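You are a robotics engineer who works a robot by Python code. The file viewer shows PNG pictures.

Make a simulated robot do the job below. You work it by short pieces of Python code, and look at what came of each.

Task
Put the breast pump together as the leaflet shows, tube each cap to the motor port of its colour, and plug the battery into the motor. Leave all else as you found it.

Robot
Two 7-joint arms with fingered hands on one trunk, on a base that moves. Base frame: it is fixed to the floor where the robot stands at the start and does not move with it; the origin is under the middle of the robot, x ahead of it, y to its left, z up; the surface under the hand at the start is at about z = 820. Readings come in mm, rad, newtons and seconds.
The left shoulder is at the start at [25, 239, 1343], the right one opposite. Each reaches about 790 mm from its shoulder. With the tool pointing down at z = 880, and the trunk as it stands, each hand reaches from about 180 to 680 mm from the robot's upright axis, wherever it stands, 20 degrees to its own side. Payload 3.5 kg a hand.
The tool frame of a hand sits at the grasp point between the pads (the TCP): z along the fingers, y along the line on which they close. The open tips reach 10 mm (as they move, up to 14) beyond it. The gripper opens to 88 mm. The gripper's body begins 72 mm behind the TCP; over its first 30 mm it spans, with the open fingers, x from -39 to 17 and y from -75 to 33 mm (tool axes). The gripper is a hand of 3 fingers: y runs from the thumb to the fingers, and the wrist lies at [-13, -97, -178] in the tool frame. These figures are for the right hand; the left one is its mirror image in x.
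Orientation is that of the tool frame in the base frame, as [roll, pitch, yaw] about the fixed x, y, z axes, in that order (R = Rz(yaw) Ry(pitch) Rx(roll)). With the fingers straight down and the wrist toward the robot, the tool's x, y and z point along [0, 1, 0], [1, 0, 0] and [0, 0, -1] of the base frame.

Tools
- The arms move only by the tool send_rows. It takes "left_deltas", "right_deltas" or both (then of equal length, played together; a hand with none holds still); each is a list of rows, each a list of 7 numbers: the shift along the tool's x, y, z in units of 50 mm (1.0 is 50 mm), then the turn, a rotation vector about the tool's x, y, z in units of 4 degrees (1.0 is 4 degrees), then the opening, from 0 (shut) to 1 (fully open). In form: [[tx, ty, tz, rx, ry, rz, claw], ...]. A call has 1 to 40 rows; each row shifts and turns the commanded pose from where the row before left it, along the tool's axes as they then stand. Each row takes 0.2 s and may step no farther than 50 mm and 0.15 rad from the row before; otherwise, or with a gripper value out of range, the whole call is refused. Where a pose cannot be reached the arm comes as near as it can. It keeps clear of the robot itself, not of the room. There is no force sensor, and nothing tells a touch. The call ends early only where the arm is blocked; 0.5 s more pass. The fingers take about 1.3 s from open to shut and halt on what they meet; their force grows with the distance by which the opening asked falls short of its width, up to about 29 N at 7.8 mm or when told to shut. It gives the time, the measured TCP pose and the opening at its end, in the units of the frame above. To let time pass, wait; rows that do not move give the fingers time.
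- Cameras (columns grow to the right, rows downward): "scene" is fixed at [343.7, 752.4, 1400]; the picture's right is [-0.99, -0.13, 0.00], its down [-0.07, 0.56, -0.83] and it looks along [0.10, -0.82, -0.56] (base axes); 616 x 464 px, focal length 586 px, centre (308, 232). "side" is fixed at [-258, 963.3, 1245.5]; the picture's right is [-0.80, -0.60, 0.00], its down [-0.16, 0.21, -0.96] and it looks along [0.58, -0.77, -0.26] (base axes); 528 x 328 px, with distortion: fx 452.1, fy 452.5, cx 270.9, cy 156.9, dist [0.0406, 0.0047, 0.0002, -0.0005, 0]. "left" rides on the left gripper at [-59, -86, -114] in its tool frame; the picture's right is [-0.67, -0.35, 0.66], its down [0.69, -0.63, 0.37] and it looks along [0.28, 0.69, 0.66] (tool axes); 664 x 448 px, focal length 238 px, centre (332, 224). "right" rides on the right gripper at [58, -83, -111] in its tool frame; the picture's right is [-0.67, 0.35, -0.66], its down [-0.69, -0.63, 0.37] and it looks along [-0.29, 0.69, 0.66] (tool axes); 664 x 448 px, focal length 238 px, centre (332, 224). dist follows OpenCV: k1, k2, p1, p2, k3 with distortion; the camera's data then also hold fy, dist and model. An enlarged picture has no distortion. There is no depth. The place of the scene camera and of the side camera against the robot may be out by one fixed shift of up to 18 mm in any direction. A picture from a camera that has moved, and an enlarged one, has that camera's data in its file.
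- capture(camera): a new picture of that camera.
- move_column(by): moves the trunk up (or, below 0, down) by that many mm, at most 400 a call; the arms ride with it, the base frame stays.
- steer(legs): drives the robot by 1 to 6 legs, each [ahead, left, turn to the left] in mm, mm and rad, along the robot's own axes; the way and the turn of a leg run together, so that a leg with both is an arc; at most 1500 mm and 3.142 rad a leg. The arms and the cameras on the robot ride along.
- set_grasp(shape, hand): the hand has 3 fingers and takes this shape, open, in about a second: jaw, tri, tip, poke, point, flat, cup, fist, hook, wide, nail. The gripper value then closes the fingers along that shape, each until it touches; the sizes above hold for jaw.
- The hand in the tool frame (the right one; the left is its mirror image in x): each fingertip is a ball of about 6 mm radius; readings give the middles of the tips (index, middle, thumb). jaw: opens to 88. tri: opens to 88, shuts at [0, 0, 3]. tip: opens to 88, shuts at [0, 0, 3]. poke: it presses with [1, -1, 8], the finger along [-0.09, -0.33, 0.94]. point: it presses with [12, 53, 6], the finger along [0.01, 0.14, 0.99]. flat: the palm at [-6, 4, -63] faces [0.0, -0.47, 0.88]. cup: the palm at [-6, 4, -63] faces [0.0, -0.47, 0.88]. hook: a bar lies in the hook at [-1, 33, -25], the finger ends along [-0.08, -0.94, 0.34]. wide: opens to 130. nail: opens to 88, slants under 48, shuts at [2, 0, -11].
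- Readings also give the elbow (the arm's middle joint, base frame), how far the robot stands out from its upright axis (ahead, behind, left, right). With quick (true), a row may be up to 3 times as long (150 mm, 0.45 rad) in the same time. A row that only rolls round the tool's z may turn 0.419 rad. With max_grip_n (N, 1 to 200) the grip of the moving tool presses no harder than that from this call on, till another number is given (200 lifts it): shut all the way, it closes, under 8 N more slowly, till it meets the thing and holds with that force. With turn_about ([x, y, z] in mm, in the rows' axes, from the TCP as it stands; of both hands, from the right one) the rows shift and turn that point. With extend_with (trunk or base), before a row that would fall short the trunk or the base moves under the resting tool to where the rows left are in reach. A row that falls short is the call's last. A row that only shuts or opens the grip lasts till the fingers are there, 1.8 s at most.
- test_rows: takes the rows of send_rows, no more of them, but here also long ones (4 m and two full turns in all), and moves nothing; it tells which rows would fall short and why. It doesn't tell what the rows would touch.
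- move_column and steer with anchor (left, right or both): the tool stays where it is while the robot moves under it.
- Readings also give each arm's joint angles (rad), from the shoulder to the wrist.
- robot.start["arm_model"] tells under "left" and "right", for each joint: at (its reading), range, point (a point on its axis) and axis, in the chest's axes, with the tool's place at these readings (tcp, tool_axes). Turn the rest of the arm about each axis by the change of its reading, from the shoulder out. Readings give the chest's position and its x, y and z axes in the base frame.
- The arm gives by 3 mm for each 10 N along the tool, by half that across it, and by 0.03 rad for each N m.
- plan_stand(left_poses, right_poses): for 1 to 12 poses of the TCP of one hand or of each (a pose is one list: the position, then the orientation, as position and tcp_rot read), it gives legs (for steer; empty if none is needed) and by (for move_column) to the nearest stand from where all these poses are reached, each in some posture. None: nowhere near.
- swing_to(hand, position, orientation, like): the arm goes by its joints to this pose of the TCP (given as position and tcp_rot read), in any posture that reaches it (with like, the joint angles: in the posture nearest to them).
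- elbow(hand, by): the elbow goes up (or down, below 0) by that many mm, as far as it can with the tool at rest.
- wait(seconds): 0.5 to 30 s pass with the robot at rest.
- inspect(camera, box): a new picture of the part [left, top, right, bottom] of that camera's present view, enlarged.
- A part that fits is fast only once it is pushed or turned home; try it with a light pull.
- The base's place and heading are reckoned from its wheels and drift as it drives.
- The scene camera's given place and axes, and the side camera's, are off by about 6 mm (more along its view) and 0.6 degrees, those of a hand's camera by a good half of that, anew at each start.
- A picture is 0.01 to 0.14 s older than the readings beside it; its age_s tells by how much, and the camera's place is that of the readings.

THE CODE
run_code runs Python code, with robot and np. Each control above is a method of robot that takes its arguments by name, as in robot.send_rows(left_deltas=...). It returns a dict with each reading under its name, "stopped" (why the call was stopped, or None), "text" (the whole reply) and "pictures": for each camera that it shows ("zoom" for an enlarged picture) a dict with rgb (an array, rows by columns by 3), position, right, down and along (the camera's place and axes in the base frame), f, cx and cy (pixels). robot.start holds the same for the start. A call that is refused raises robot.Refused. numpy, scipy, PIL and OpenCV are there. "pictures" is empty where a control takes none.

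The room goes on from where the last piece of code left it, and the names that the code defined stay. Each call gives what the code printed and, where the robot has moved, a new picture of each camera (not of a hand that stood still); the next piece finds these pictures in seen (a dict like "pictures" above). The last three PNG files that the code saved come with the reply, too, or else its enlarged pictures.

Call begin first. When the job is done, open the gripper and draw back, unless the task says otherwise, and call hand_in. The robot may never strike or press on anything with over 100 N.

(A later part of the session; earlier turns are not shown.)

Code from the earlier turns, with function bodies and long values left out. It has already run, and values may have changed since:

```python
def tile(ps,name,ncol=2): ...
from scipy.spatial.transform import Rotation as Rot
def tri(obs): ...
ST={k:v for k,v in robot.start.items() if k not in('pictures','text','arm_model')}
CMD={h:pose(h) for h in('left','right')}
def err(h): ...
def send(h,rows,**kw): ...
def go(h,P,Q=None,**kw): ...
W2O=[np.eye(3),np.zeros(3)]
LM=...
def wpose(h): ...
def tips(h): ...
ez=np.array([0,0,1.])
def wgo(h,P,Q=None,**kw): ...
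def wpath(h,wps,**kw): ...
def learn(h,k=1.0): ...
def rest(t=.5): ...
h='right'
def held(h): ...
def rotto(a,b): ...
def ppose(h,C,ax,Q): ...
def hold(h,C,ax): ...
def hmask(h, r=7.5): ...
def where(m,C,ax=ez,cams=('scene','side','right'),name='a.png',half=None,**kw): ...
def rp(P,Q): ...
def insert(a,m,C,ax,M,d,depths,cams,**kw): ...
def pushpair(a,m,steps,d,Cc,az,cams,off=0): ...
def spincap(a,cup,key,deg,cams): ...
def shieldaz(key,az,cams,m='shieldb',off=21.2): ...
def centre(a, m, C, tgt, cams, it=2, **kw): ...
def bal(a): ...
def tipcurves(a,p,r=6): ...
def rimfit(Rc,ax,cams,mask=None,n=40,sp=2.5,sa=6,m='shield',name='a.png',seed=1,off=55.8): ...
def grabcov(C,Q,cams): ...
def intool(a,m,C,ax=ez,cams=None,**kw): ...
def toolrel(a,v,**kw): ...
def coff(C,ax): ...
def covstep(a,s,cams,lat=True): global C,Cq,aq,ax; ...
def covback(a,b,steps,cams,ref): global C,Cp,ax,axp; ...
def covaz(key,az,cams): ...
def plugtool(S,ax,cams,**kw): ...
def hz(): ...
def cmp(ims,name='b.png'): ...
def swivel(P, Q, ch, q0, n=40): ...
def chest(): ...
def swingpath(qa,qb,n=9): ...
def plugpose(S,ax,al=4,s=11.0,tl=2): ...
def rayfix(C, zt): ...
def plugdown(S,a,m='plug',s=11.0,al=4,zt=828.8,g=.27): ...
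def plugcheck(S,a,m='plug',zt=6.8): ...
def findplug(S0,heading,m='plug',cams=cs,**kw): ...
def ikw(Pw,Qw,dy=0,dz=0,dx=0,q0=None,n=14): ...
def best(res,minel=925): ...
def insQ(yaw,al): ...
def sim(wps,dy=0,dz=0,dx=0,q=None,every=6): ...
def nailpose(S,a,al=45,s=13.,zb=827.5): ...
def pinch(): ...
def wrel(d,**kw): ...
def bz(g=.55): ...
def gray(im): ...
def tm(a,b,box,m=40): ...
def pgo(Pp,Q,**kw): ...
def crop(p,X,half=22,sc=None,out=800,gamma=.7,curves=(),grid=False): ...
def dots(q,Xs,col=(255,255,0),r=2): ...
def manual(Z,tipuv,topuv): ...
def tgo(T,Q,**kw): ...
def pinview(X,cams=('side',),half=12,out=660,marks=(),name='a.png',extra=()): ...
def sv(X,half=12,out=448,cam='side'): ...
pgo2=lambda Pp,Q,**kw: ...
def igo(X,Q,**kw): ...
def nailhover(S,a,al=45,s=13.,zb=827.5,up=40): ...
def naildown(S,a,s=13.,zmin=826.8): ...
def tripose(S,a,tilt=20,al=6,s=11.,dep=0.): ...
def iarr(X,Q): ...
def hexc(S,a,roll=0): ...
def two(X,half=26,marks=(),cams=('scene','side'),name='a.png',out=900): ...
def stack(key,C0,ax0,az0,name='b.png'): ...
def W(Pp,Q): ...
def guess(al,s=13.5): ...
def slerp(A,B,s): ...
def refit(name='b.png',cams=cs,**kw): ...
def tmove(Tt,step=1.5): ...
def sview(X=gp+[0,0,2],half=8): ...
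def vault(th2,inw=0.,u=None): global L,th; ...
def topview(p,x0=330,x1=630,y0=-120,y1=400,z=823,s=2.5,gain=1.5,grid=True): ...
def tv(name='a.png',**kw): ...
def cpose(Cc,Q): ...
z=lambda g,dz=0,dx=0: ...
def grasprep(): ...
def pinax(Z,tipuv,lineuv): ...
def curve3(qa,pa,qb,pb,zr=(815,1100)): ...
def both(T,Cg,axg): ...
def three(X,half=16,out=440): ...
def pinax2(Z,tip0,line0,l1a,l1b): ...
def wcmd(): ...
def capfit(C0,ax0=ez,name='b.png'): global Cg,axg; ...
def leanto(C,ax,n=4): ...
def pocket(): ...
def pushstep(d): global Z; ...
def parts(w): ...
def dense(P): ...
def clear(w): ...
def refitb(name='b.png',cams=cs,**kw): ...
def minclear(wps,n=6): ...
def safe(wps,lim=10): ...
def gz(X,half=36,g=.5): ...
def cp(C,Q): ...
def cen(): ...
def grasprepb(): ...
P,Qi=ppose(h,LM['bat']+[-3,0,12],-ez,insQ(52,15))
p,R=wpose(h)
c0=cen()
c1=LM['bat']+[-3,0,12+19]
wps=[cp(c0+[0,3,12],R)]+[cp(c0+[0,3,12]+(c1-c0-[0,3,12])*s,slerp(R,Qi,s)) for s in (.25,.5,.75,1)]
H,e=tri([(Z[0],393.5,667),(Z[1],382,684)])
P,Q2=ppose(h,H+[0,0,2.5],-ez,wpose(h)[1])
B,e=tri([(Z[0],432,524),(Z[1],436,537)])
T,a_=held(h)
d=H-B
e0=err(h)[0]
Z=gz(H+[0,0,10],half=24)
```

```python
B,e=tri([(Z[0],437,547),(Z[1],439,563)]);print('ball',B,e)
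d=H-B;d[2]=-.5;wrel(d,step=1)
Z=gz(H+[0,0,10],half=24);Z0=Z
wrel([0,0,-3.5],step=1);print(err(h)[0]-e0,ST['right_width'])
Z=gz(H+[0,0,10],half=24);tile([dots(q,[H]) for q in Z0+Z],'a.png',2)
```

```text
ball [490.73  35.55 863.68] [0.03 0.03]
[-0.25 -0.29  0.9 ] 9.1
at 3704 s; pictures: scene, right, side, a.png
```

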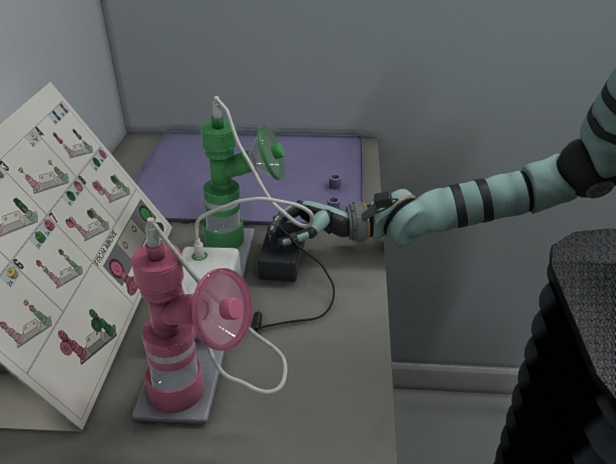

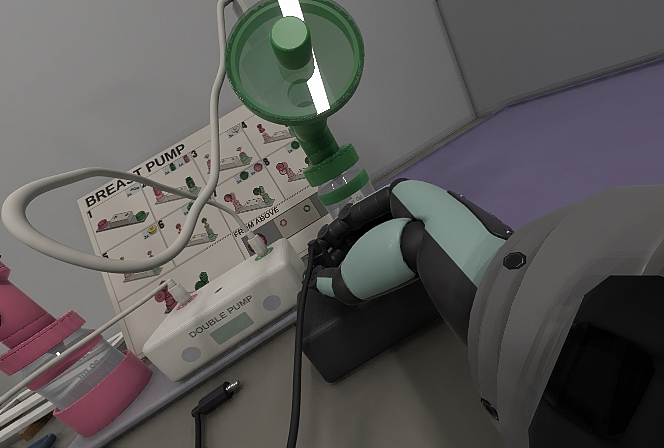

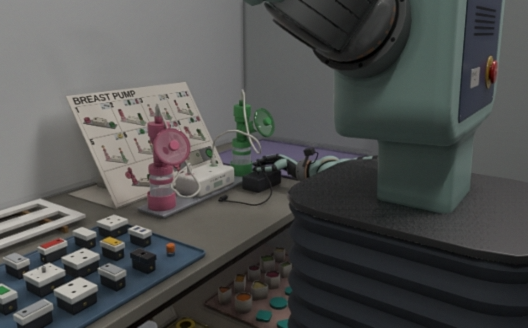

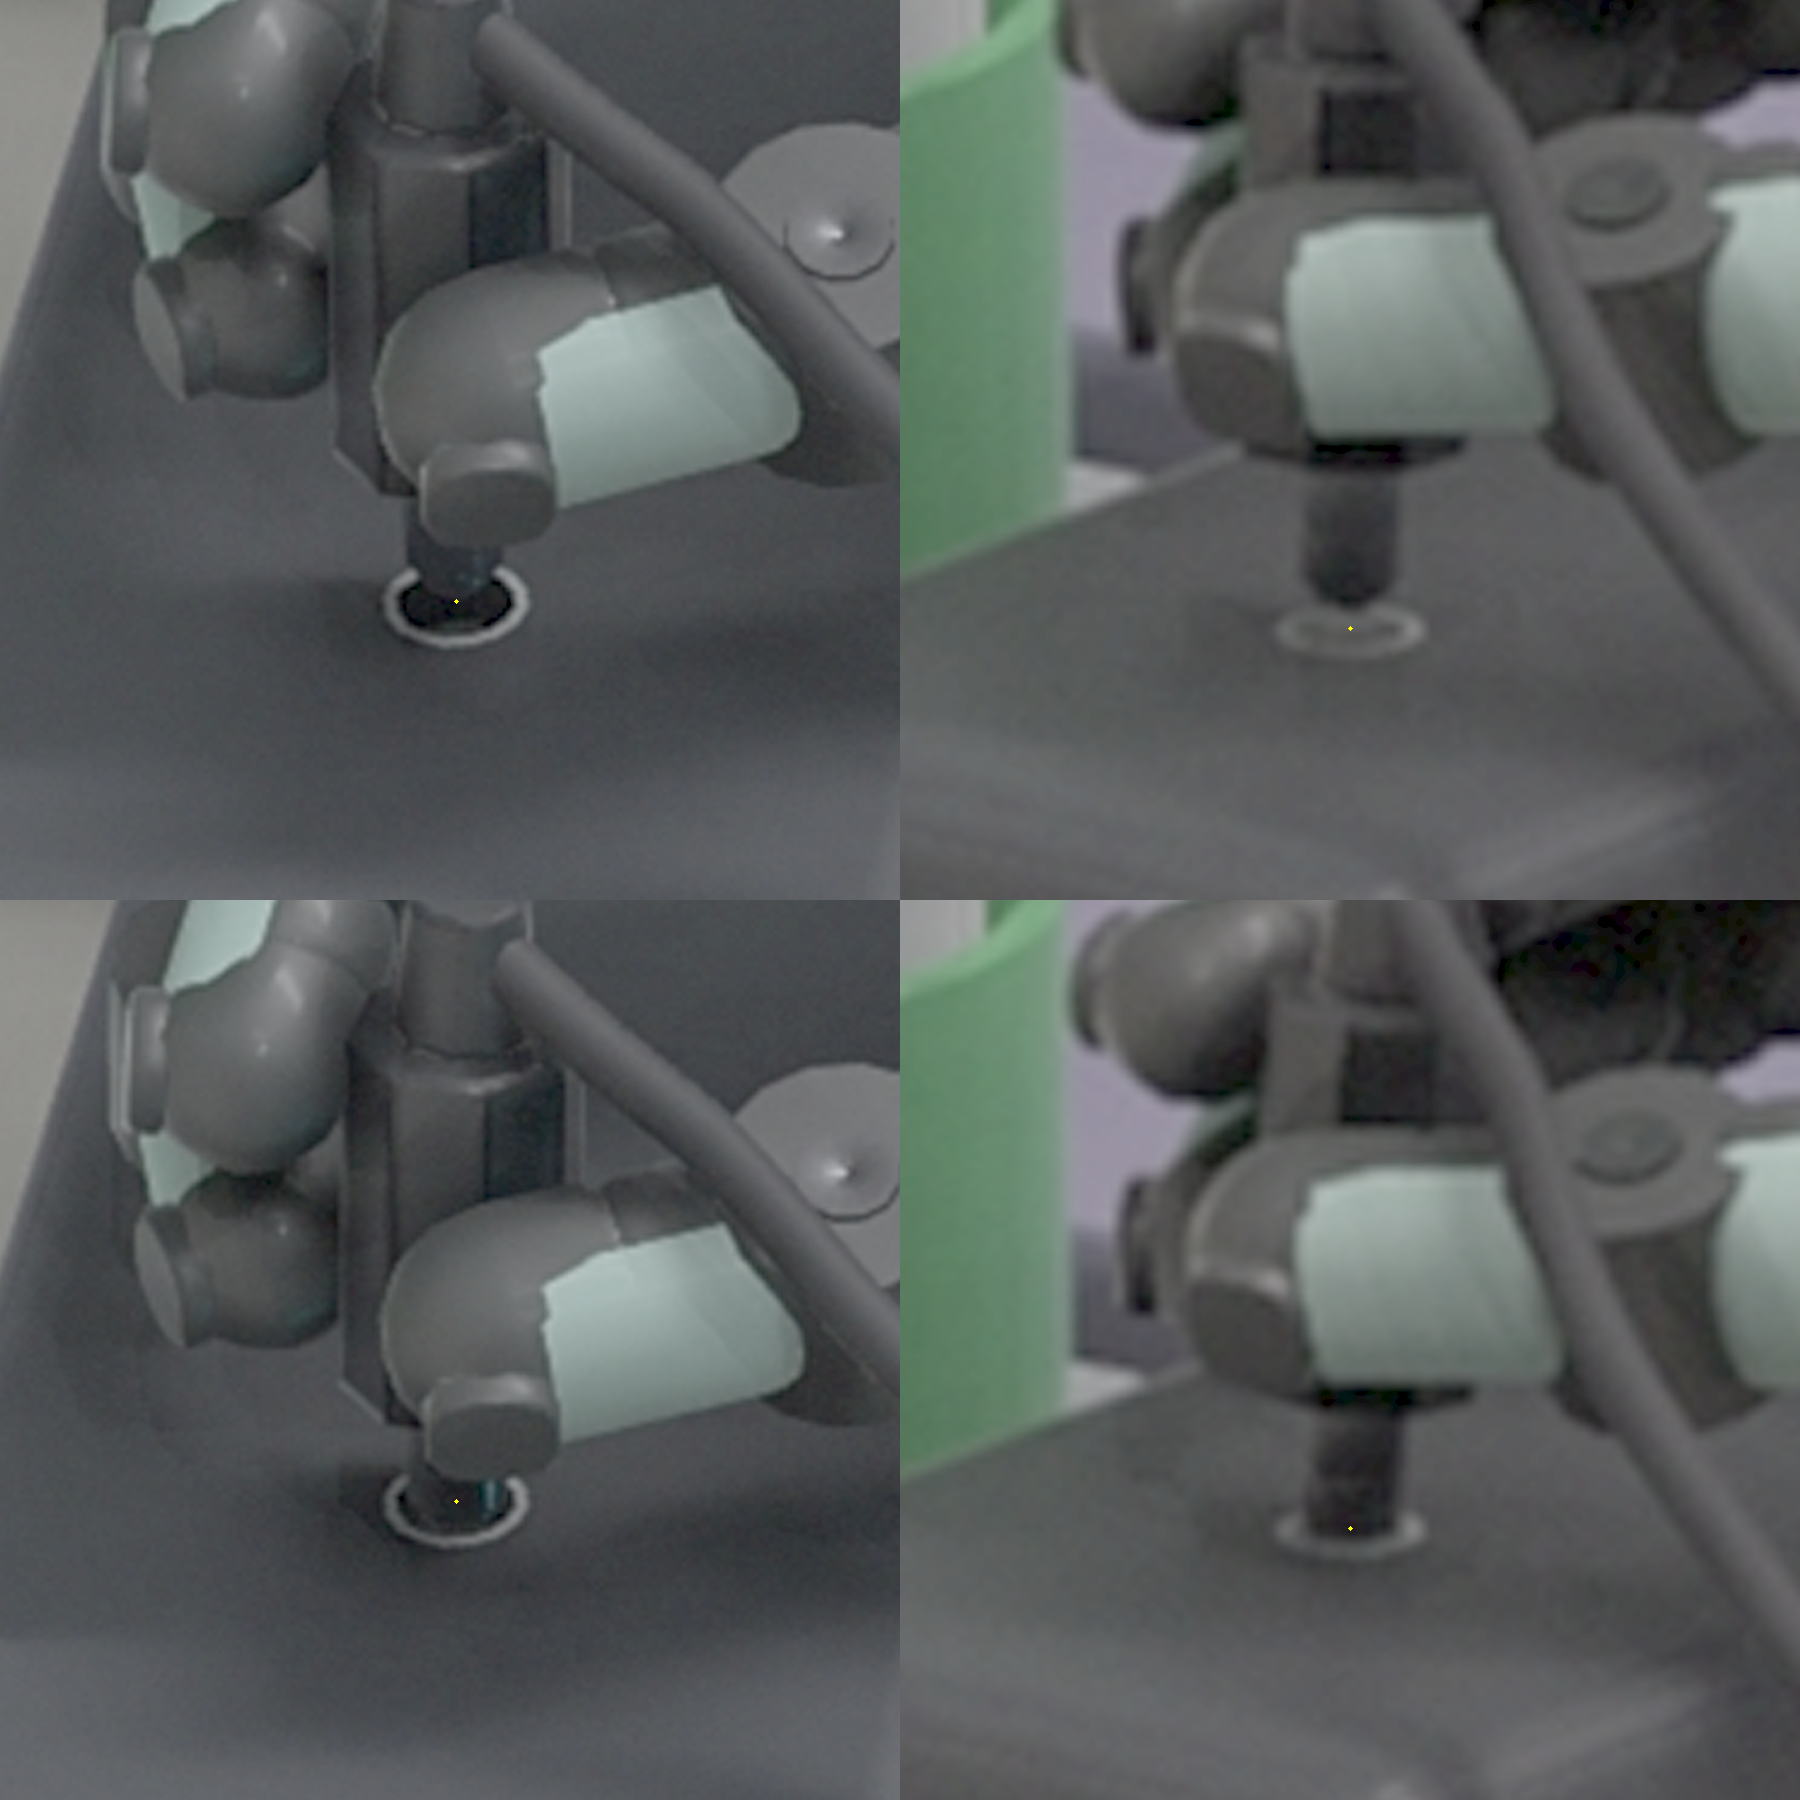

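```python
send(h,[[0,0,0,0,0,0,0.]],max_grip_n=10);print(ST['right_width'],ST['right_fingertips'])
wrel([.3,0,-1.5],step=.8);print(err(h)[0]-e0,ST['right_width'])
Z0=gz(H+[0,0,10],half=24)
wrel([0,0,-1.5],step=.8);print(err(h)[0]-e0,ST['right_width'])
Z=gz(H+[0,0,10],half=24);tile([dots(q,[H]) for q in Z0+Z],'a.png',2)
```

```text
7.5 [[7.0, 9.2, 3.2], [-6.6, 9.5, 3.5], [1.5, -8.7, 1.9]]
[-1.25 -0.79 -1.  ] 4.5
[-0.65 -0.19  0.5 ] 4.7
at 3708 s; pictures: scene, right, side, a.png
```

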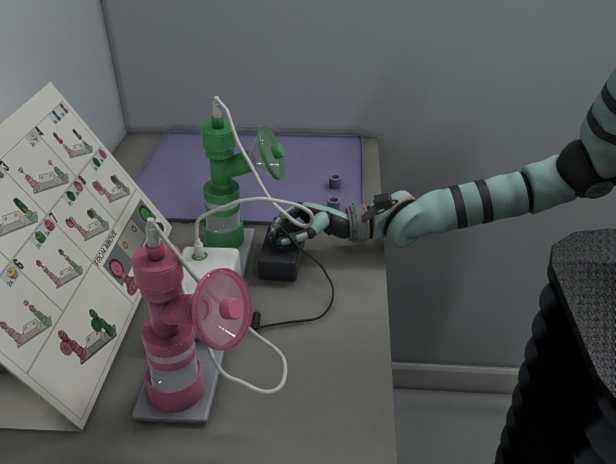

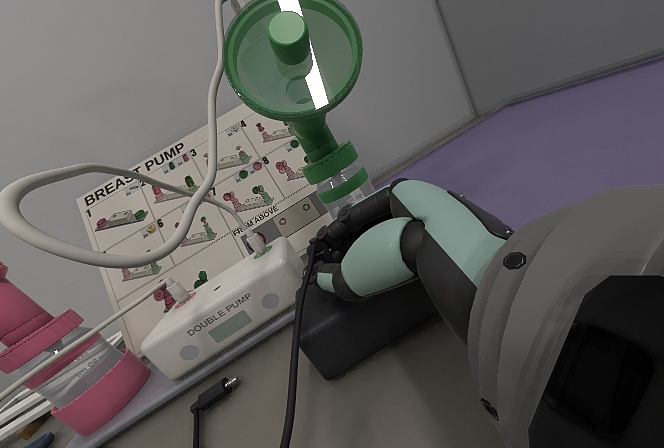

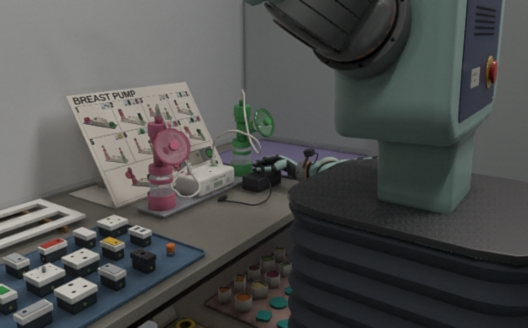

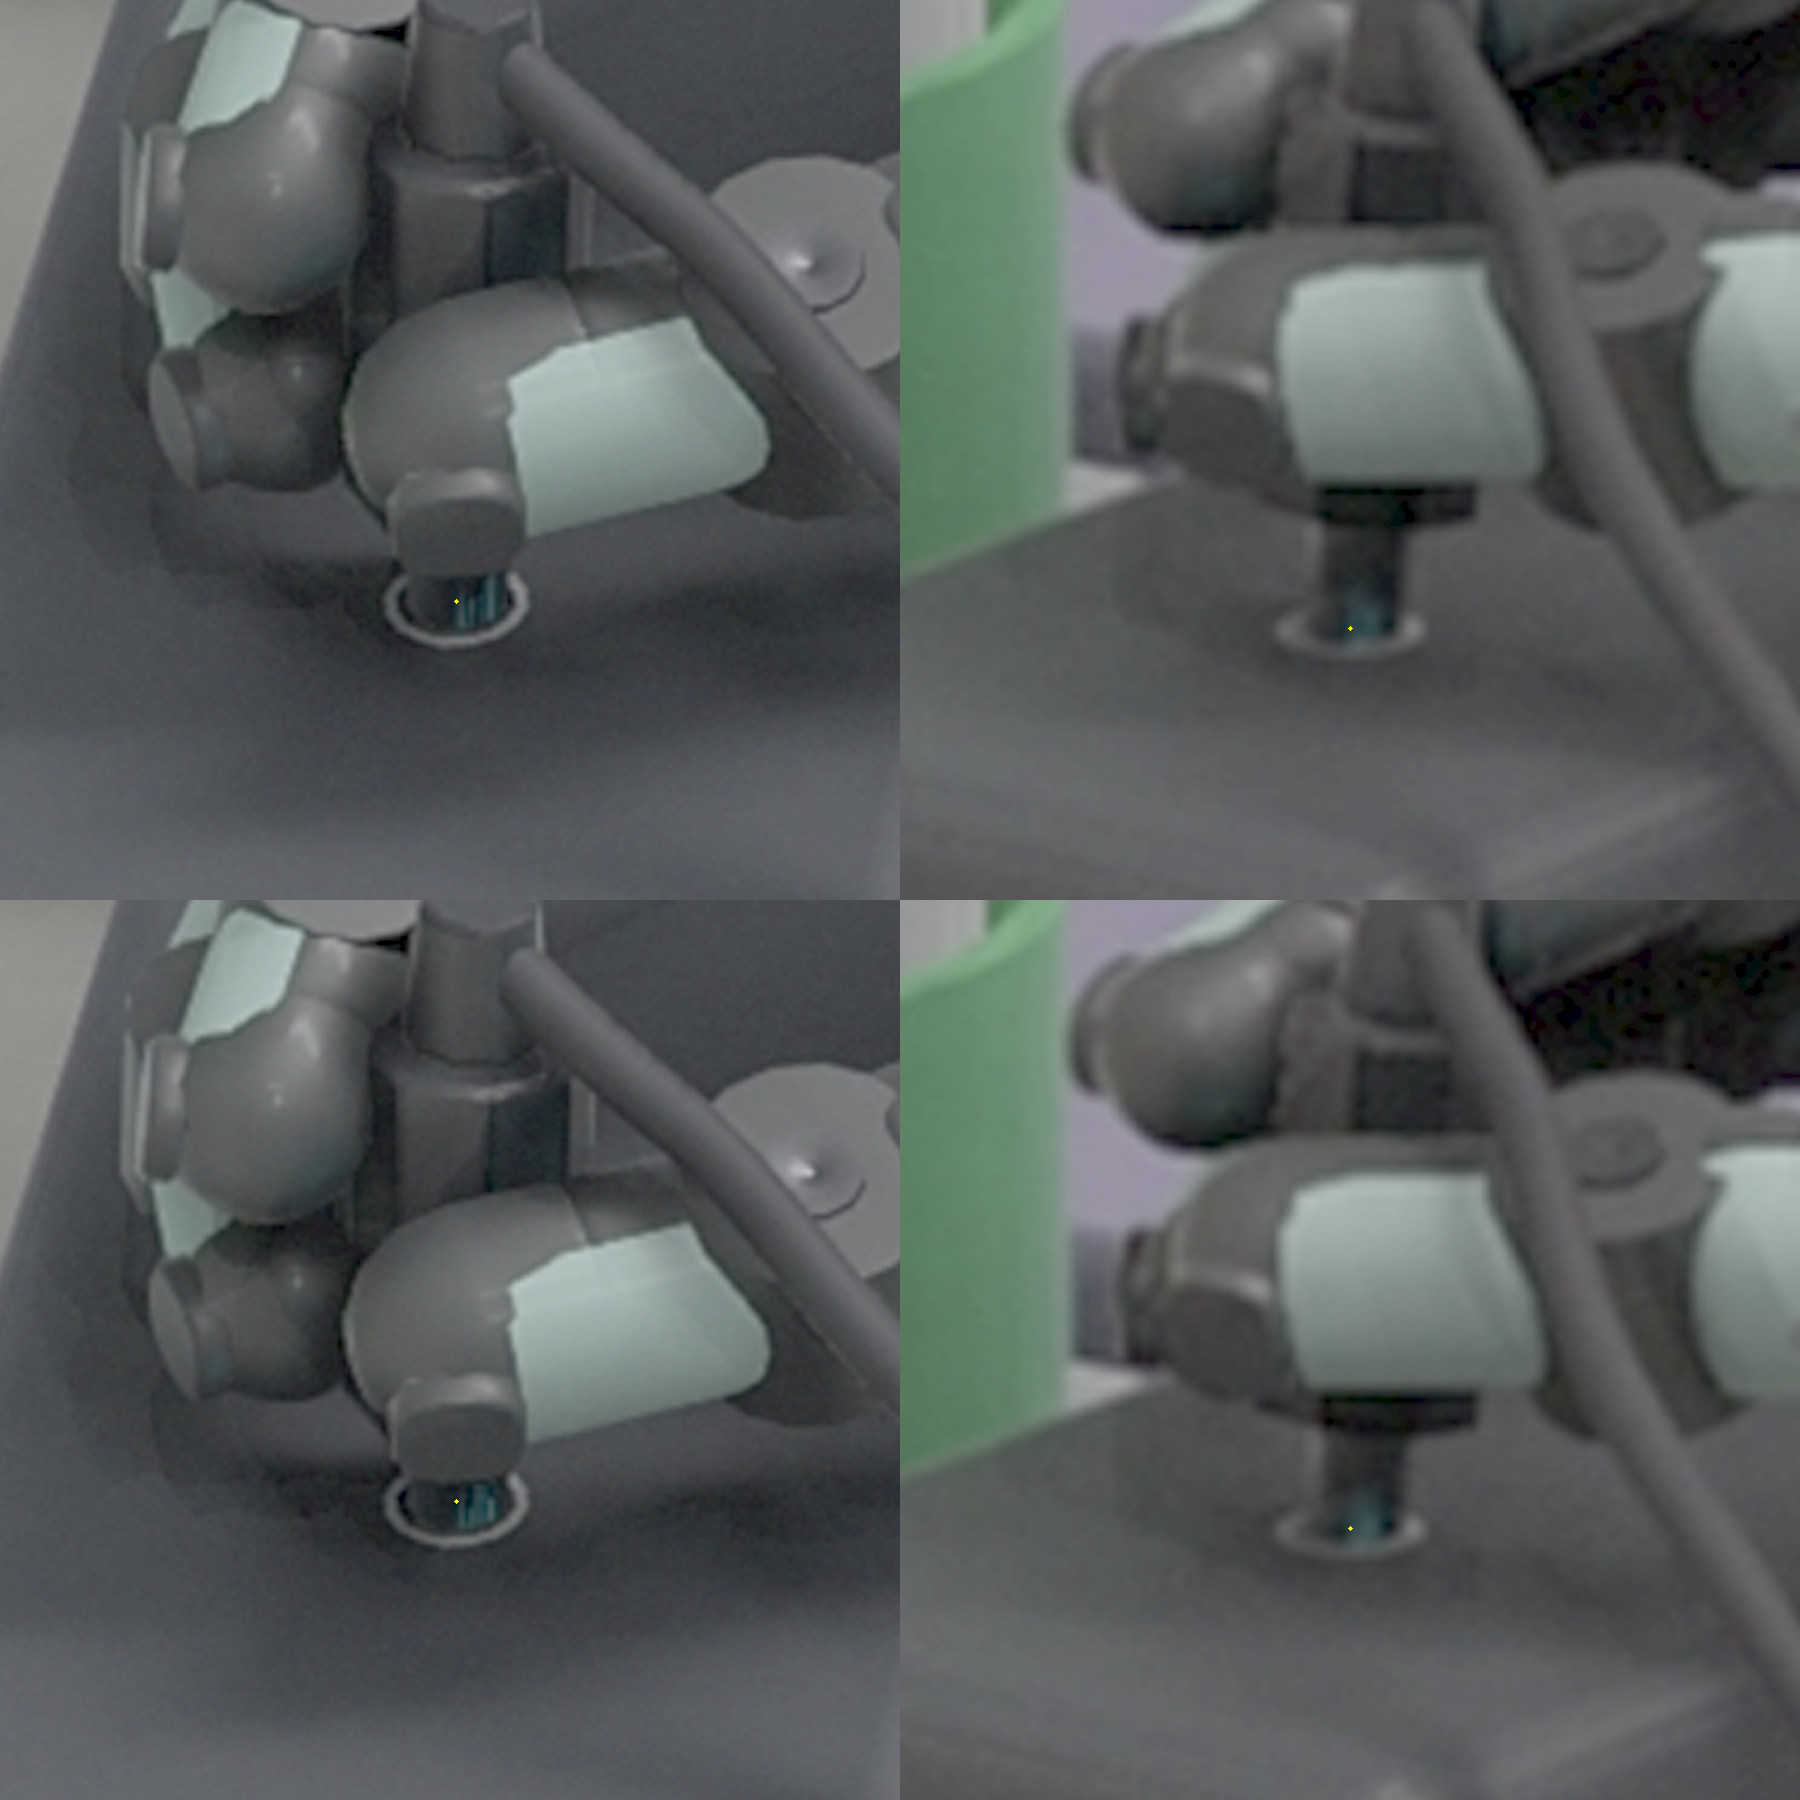

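```python
S,ax=where('bplug',H+[-.4,0,6],-ez,mask=hmask(h),half=24,n=24,sp=1,sa=4,ranges=(2,1.3,1,.6),name='b.png')
Z=gz(H+[0,0,18],half=28);tile([dots(q,[H,H+[0,0,35.5],H+[0,0,28]]) for q in Z],'a.png',2)
print(ST['right_fingertips'],ST['right_width'])
```

```text
bplug score 58/140 C [489.36  35.21 867.71] ax [  3.13   5.41 -83.75]
[[8.4, 7.9, 2.7], [-6.6, 7.8, 4.1], [2.5, -7.6, 2.1]] 4.7
at 3708 s; pictures: b.png, a.png
```

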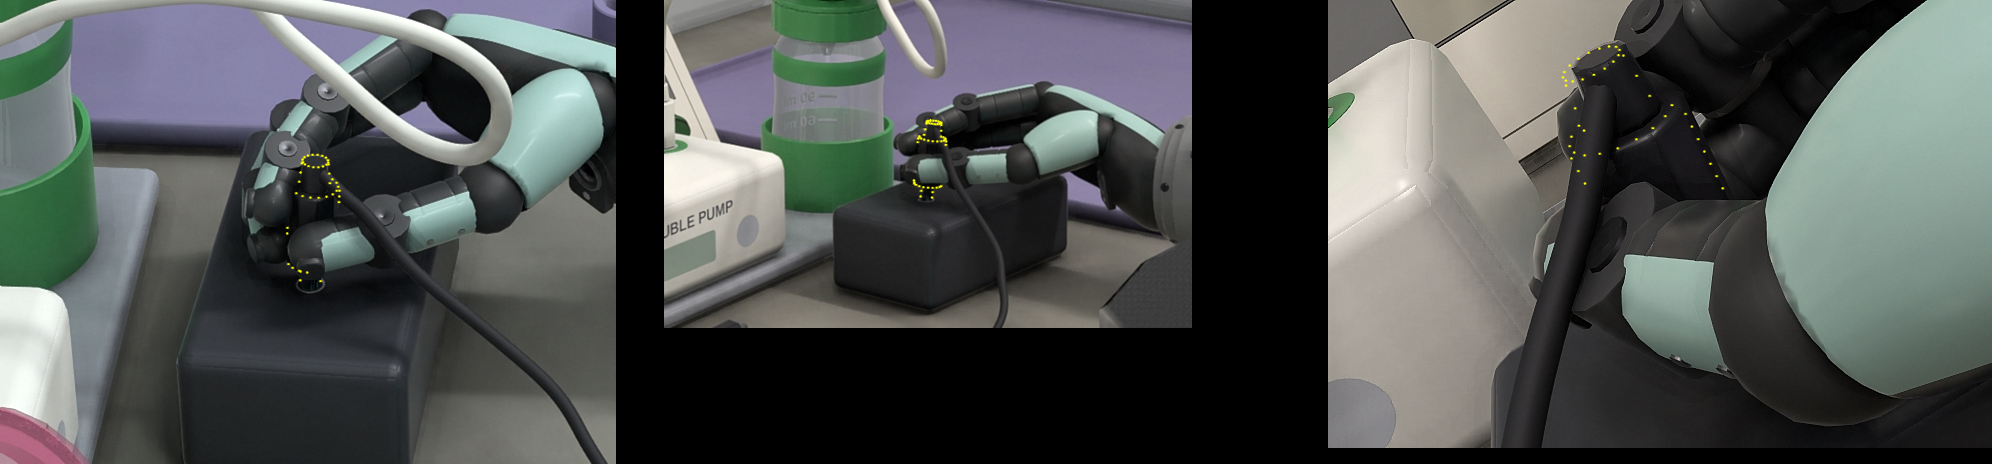

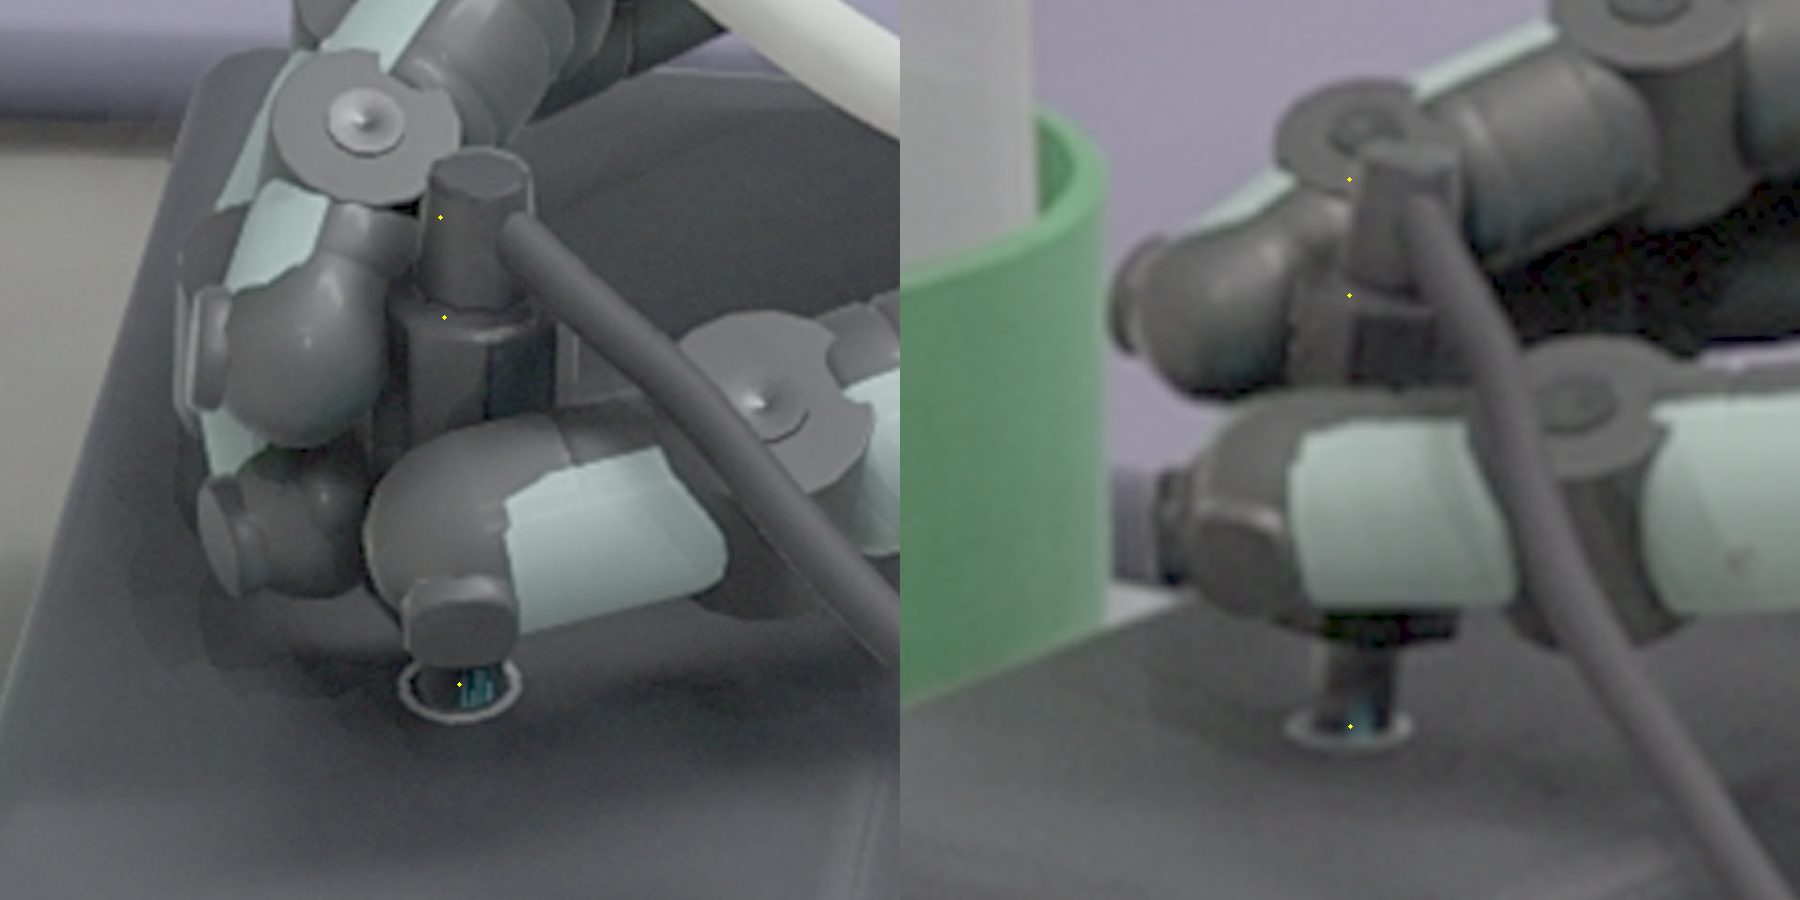

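```python
U,e=tri([(Z[0],478,172),(Z[1],508,158)]);print('top',U,e)
B0=H+[-.3,-.3,0];a_=(B0-U)/np.linalg.norm(B0-U);print(np.degrees(np.arcsin(a_[:2])),np.linalg.norm(B0-U))
def swing(a_,piv,d=(0,0,0),k=1.):
    # rotate the commanded pose about piv so that axis a_ becomes vertical; then shift by d
    D=Rot.from_rotvec(k*Rot.from_matrix(rotto(a_,-ez)).as_rotvec()).as_matrix();Do=W2O[0].T@D@W2O[0]
    p,R=wpose(h);dp=D@(p-piv)-(p-piv)+np.array(d,float);P,Q=CMD[h]
    go(h,P+W2O[0].T@dp,Do@Q,step=1,astep=1,quiet=True);rest()
swing(a_,B0,d=[.4,.4,0])
print(err(h)[0]-e0,ST['right_width'])
Z=gz(H+[0,0,18],half=28);tile([dots(q,[H,H+[0,0,35.5],H+[0,0,28]]) for q in Z],'a.png',2)
```

```text
top [488.06  31.97 896.63] [0.06 0.06]
[2.21 5.45] 36.58620838683794
[-0.74  0.91 -0.92] 3.9
at 3710 s; pictures: scene, right, side, a.png
```

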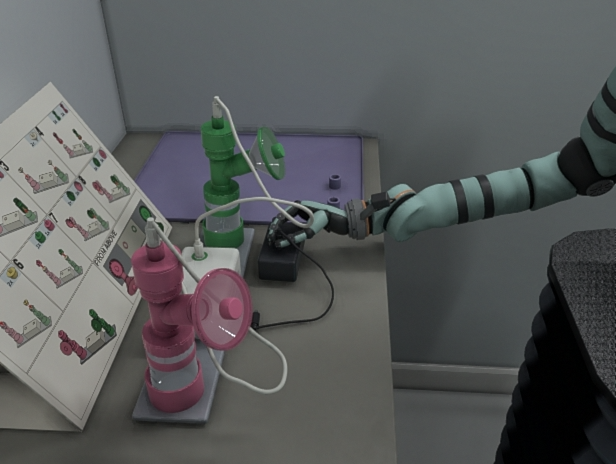

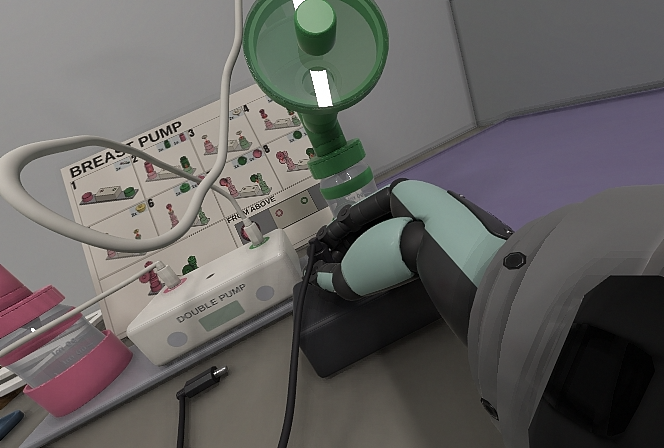

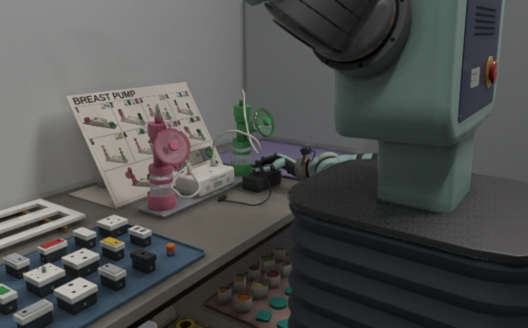

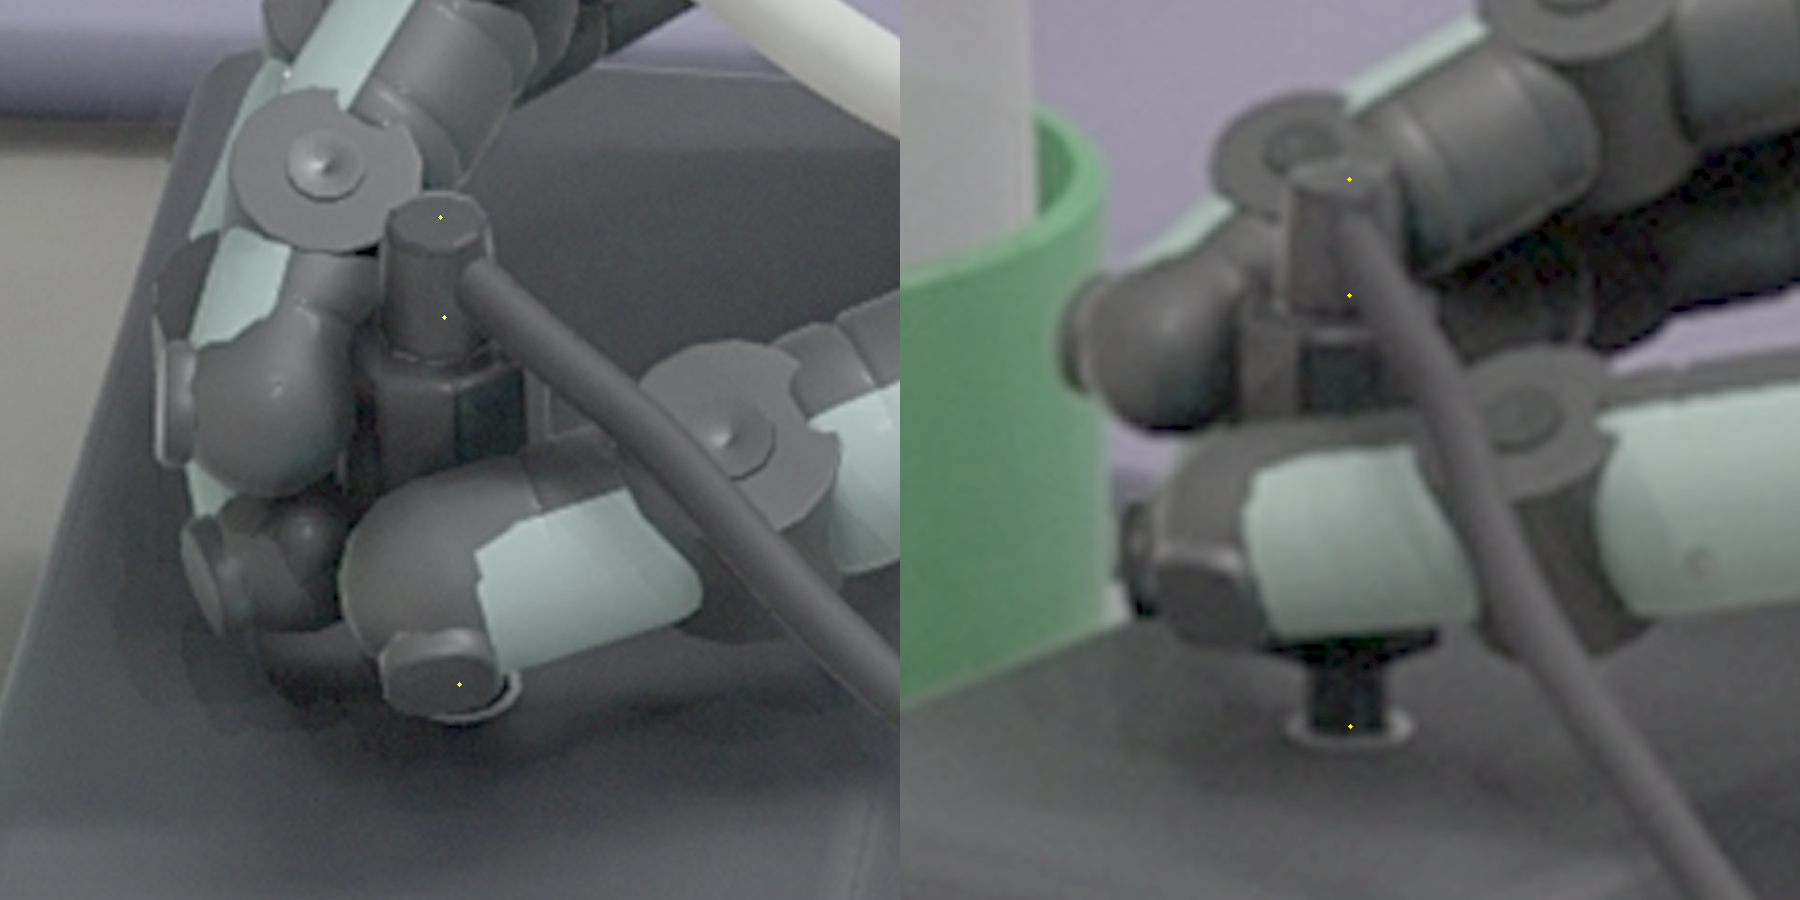

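```python
e0=err(h)[0];ZZ=[]
for i in range(2):
    wrel([0,0,-1.5],step=.8);print(err(h)[0]-e0,ST['right_width'],tips(h)[:,2])
    Z=gz(H+[0,0,18],half=28);ZZ+=Z
tile([dots(q,[H,H+[0,0,35.5],H+[0,0,29.5]]) for q in ZZ],'a.png',2)
```

```text
[ 0.  -0.1  1.1] 3.9 [884.8  870.19 876.55]
[1.1 0.6 1.8] 3.9 [884.01 869.4  876.34]
at 3712 s; pictures: scene, side, a.png
```

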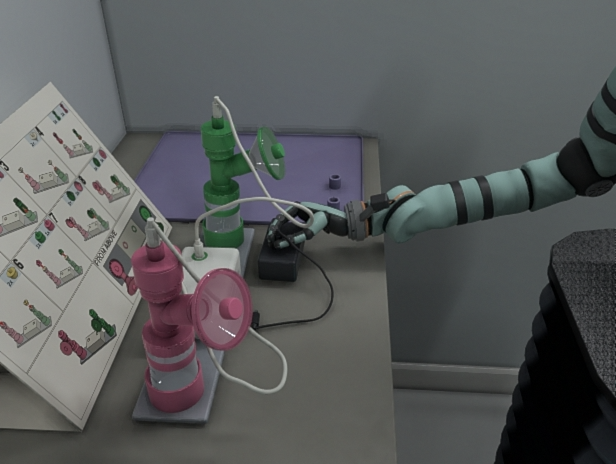

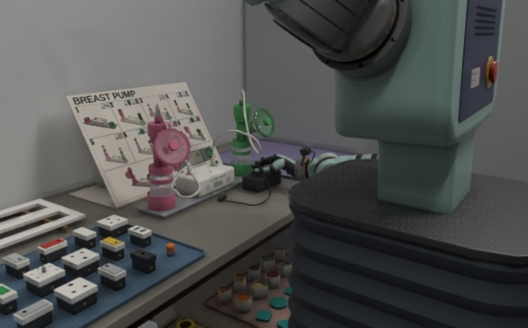

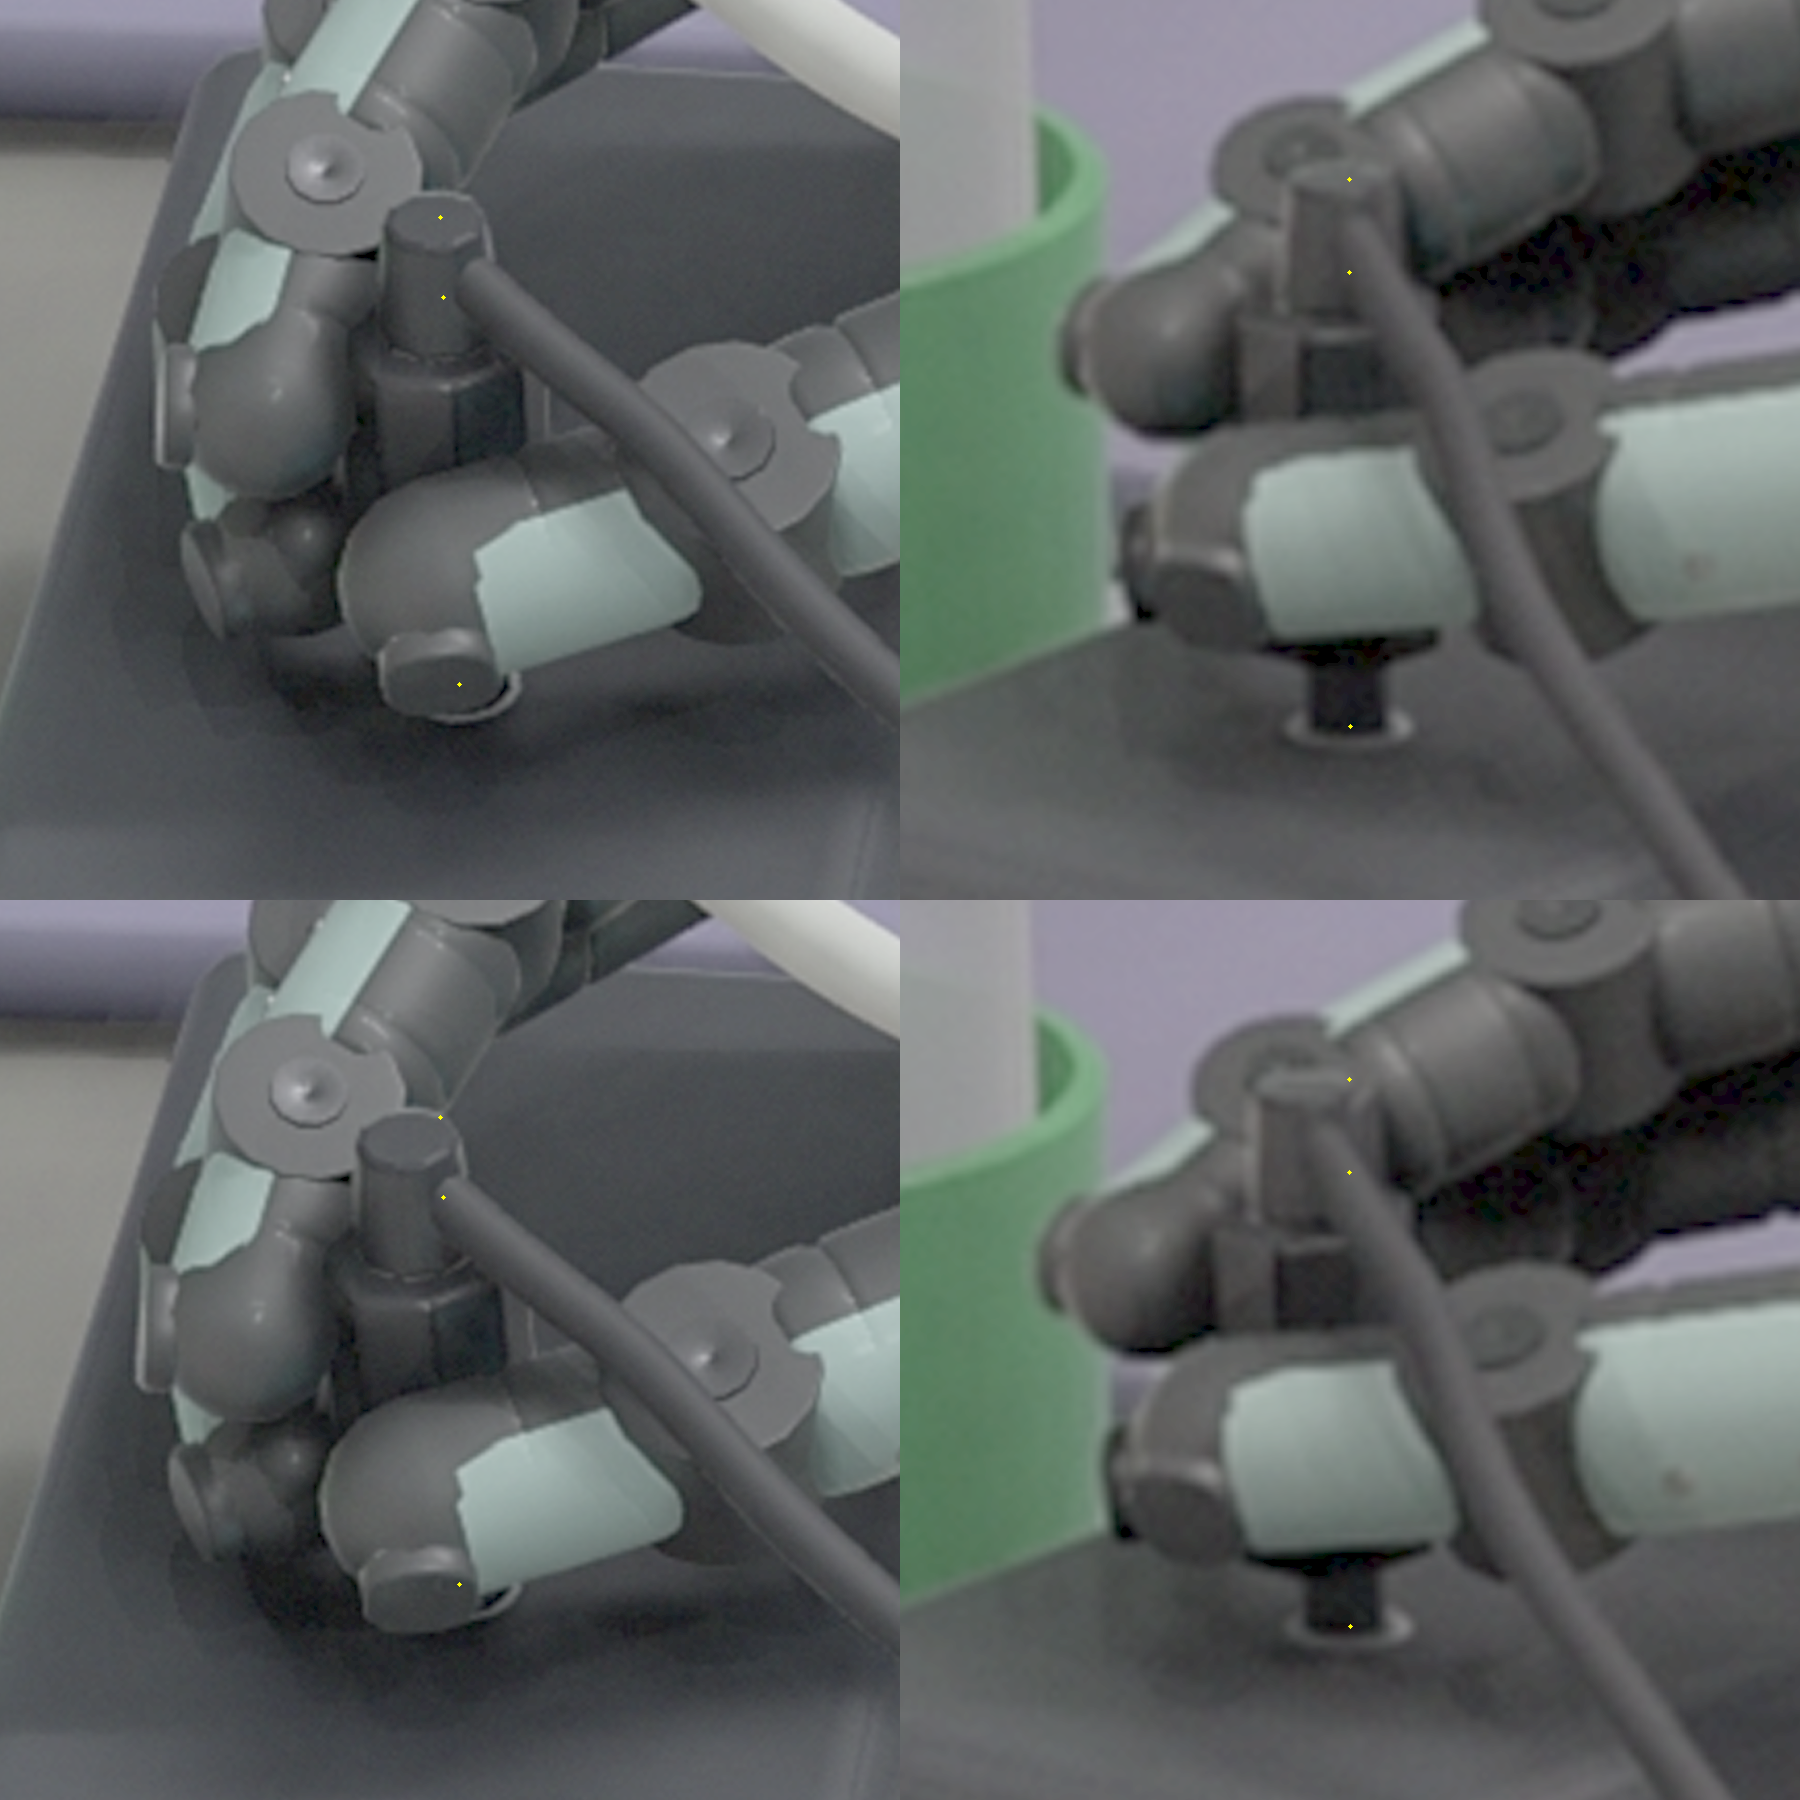

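```python
ZZ=[]
for d in ([-1.4,-.4,-1.0],[-.3,0,-1.4]):
    wrel(d,step=.8);print(err(h)[0]-e0,ST['right_width'],tips(h)[:,2])
    Z=gz(H+[0,0,18],half=28);ZZ+=Z
tile([dots(q,[H,H+[0,0,35.5],H+[0,0,29.5]]) for q in ZZ],'a.png',2)
```

```text
[2.  0.3 2.2] 3.9 [883.41 868.79 875.76]
[0.6 0.  3. ] 3.6 [882.81 868.19 875.38]
at 3715 s; pictures: scene, side, a.png
```

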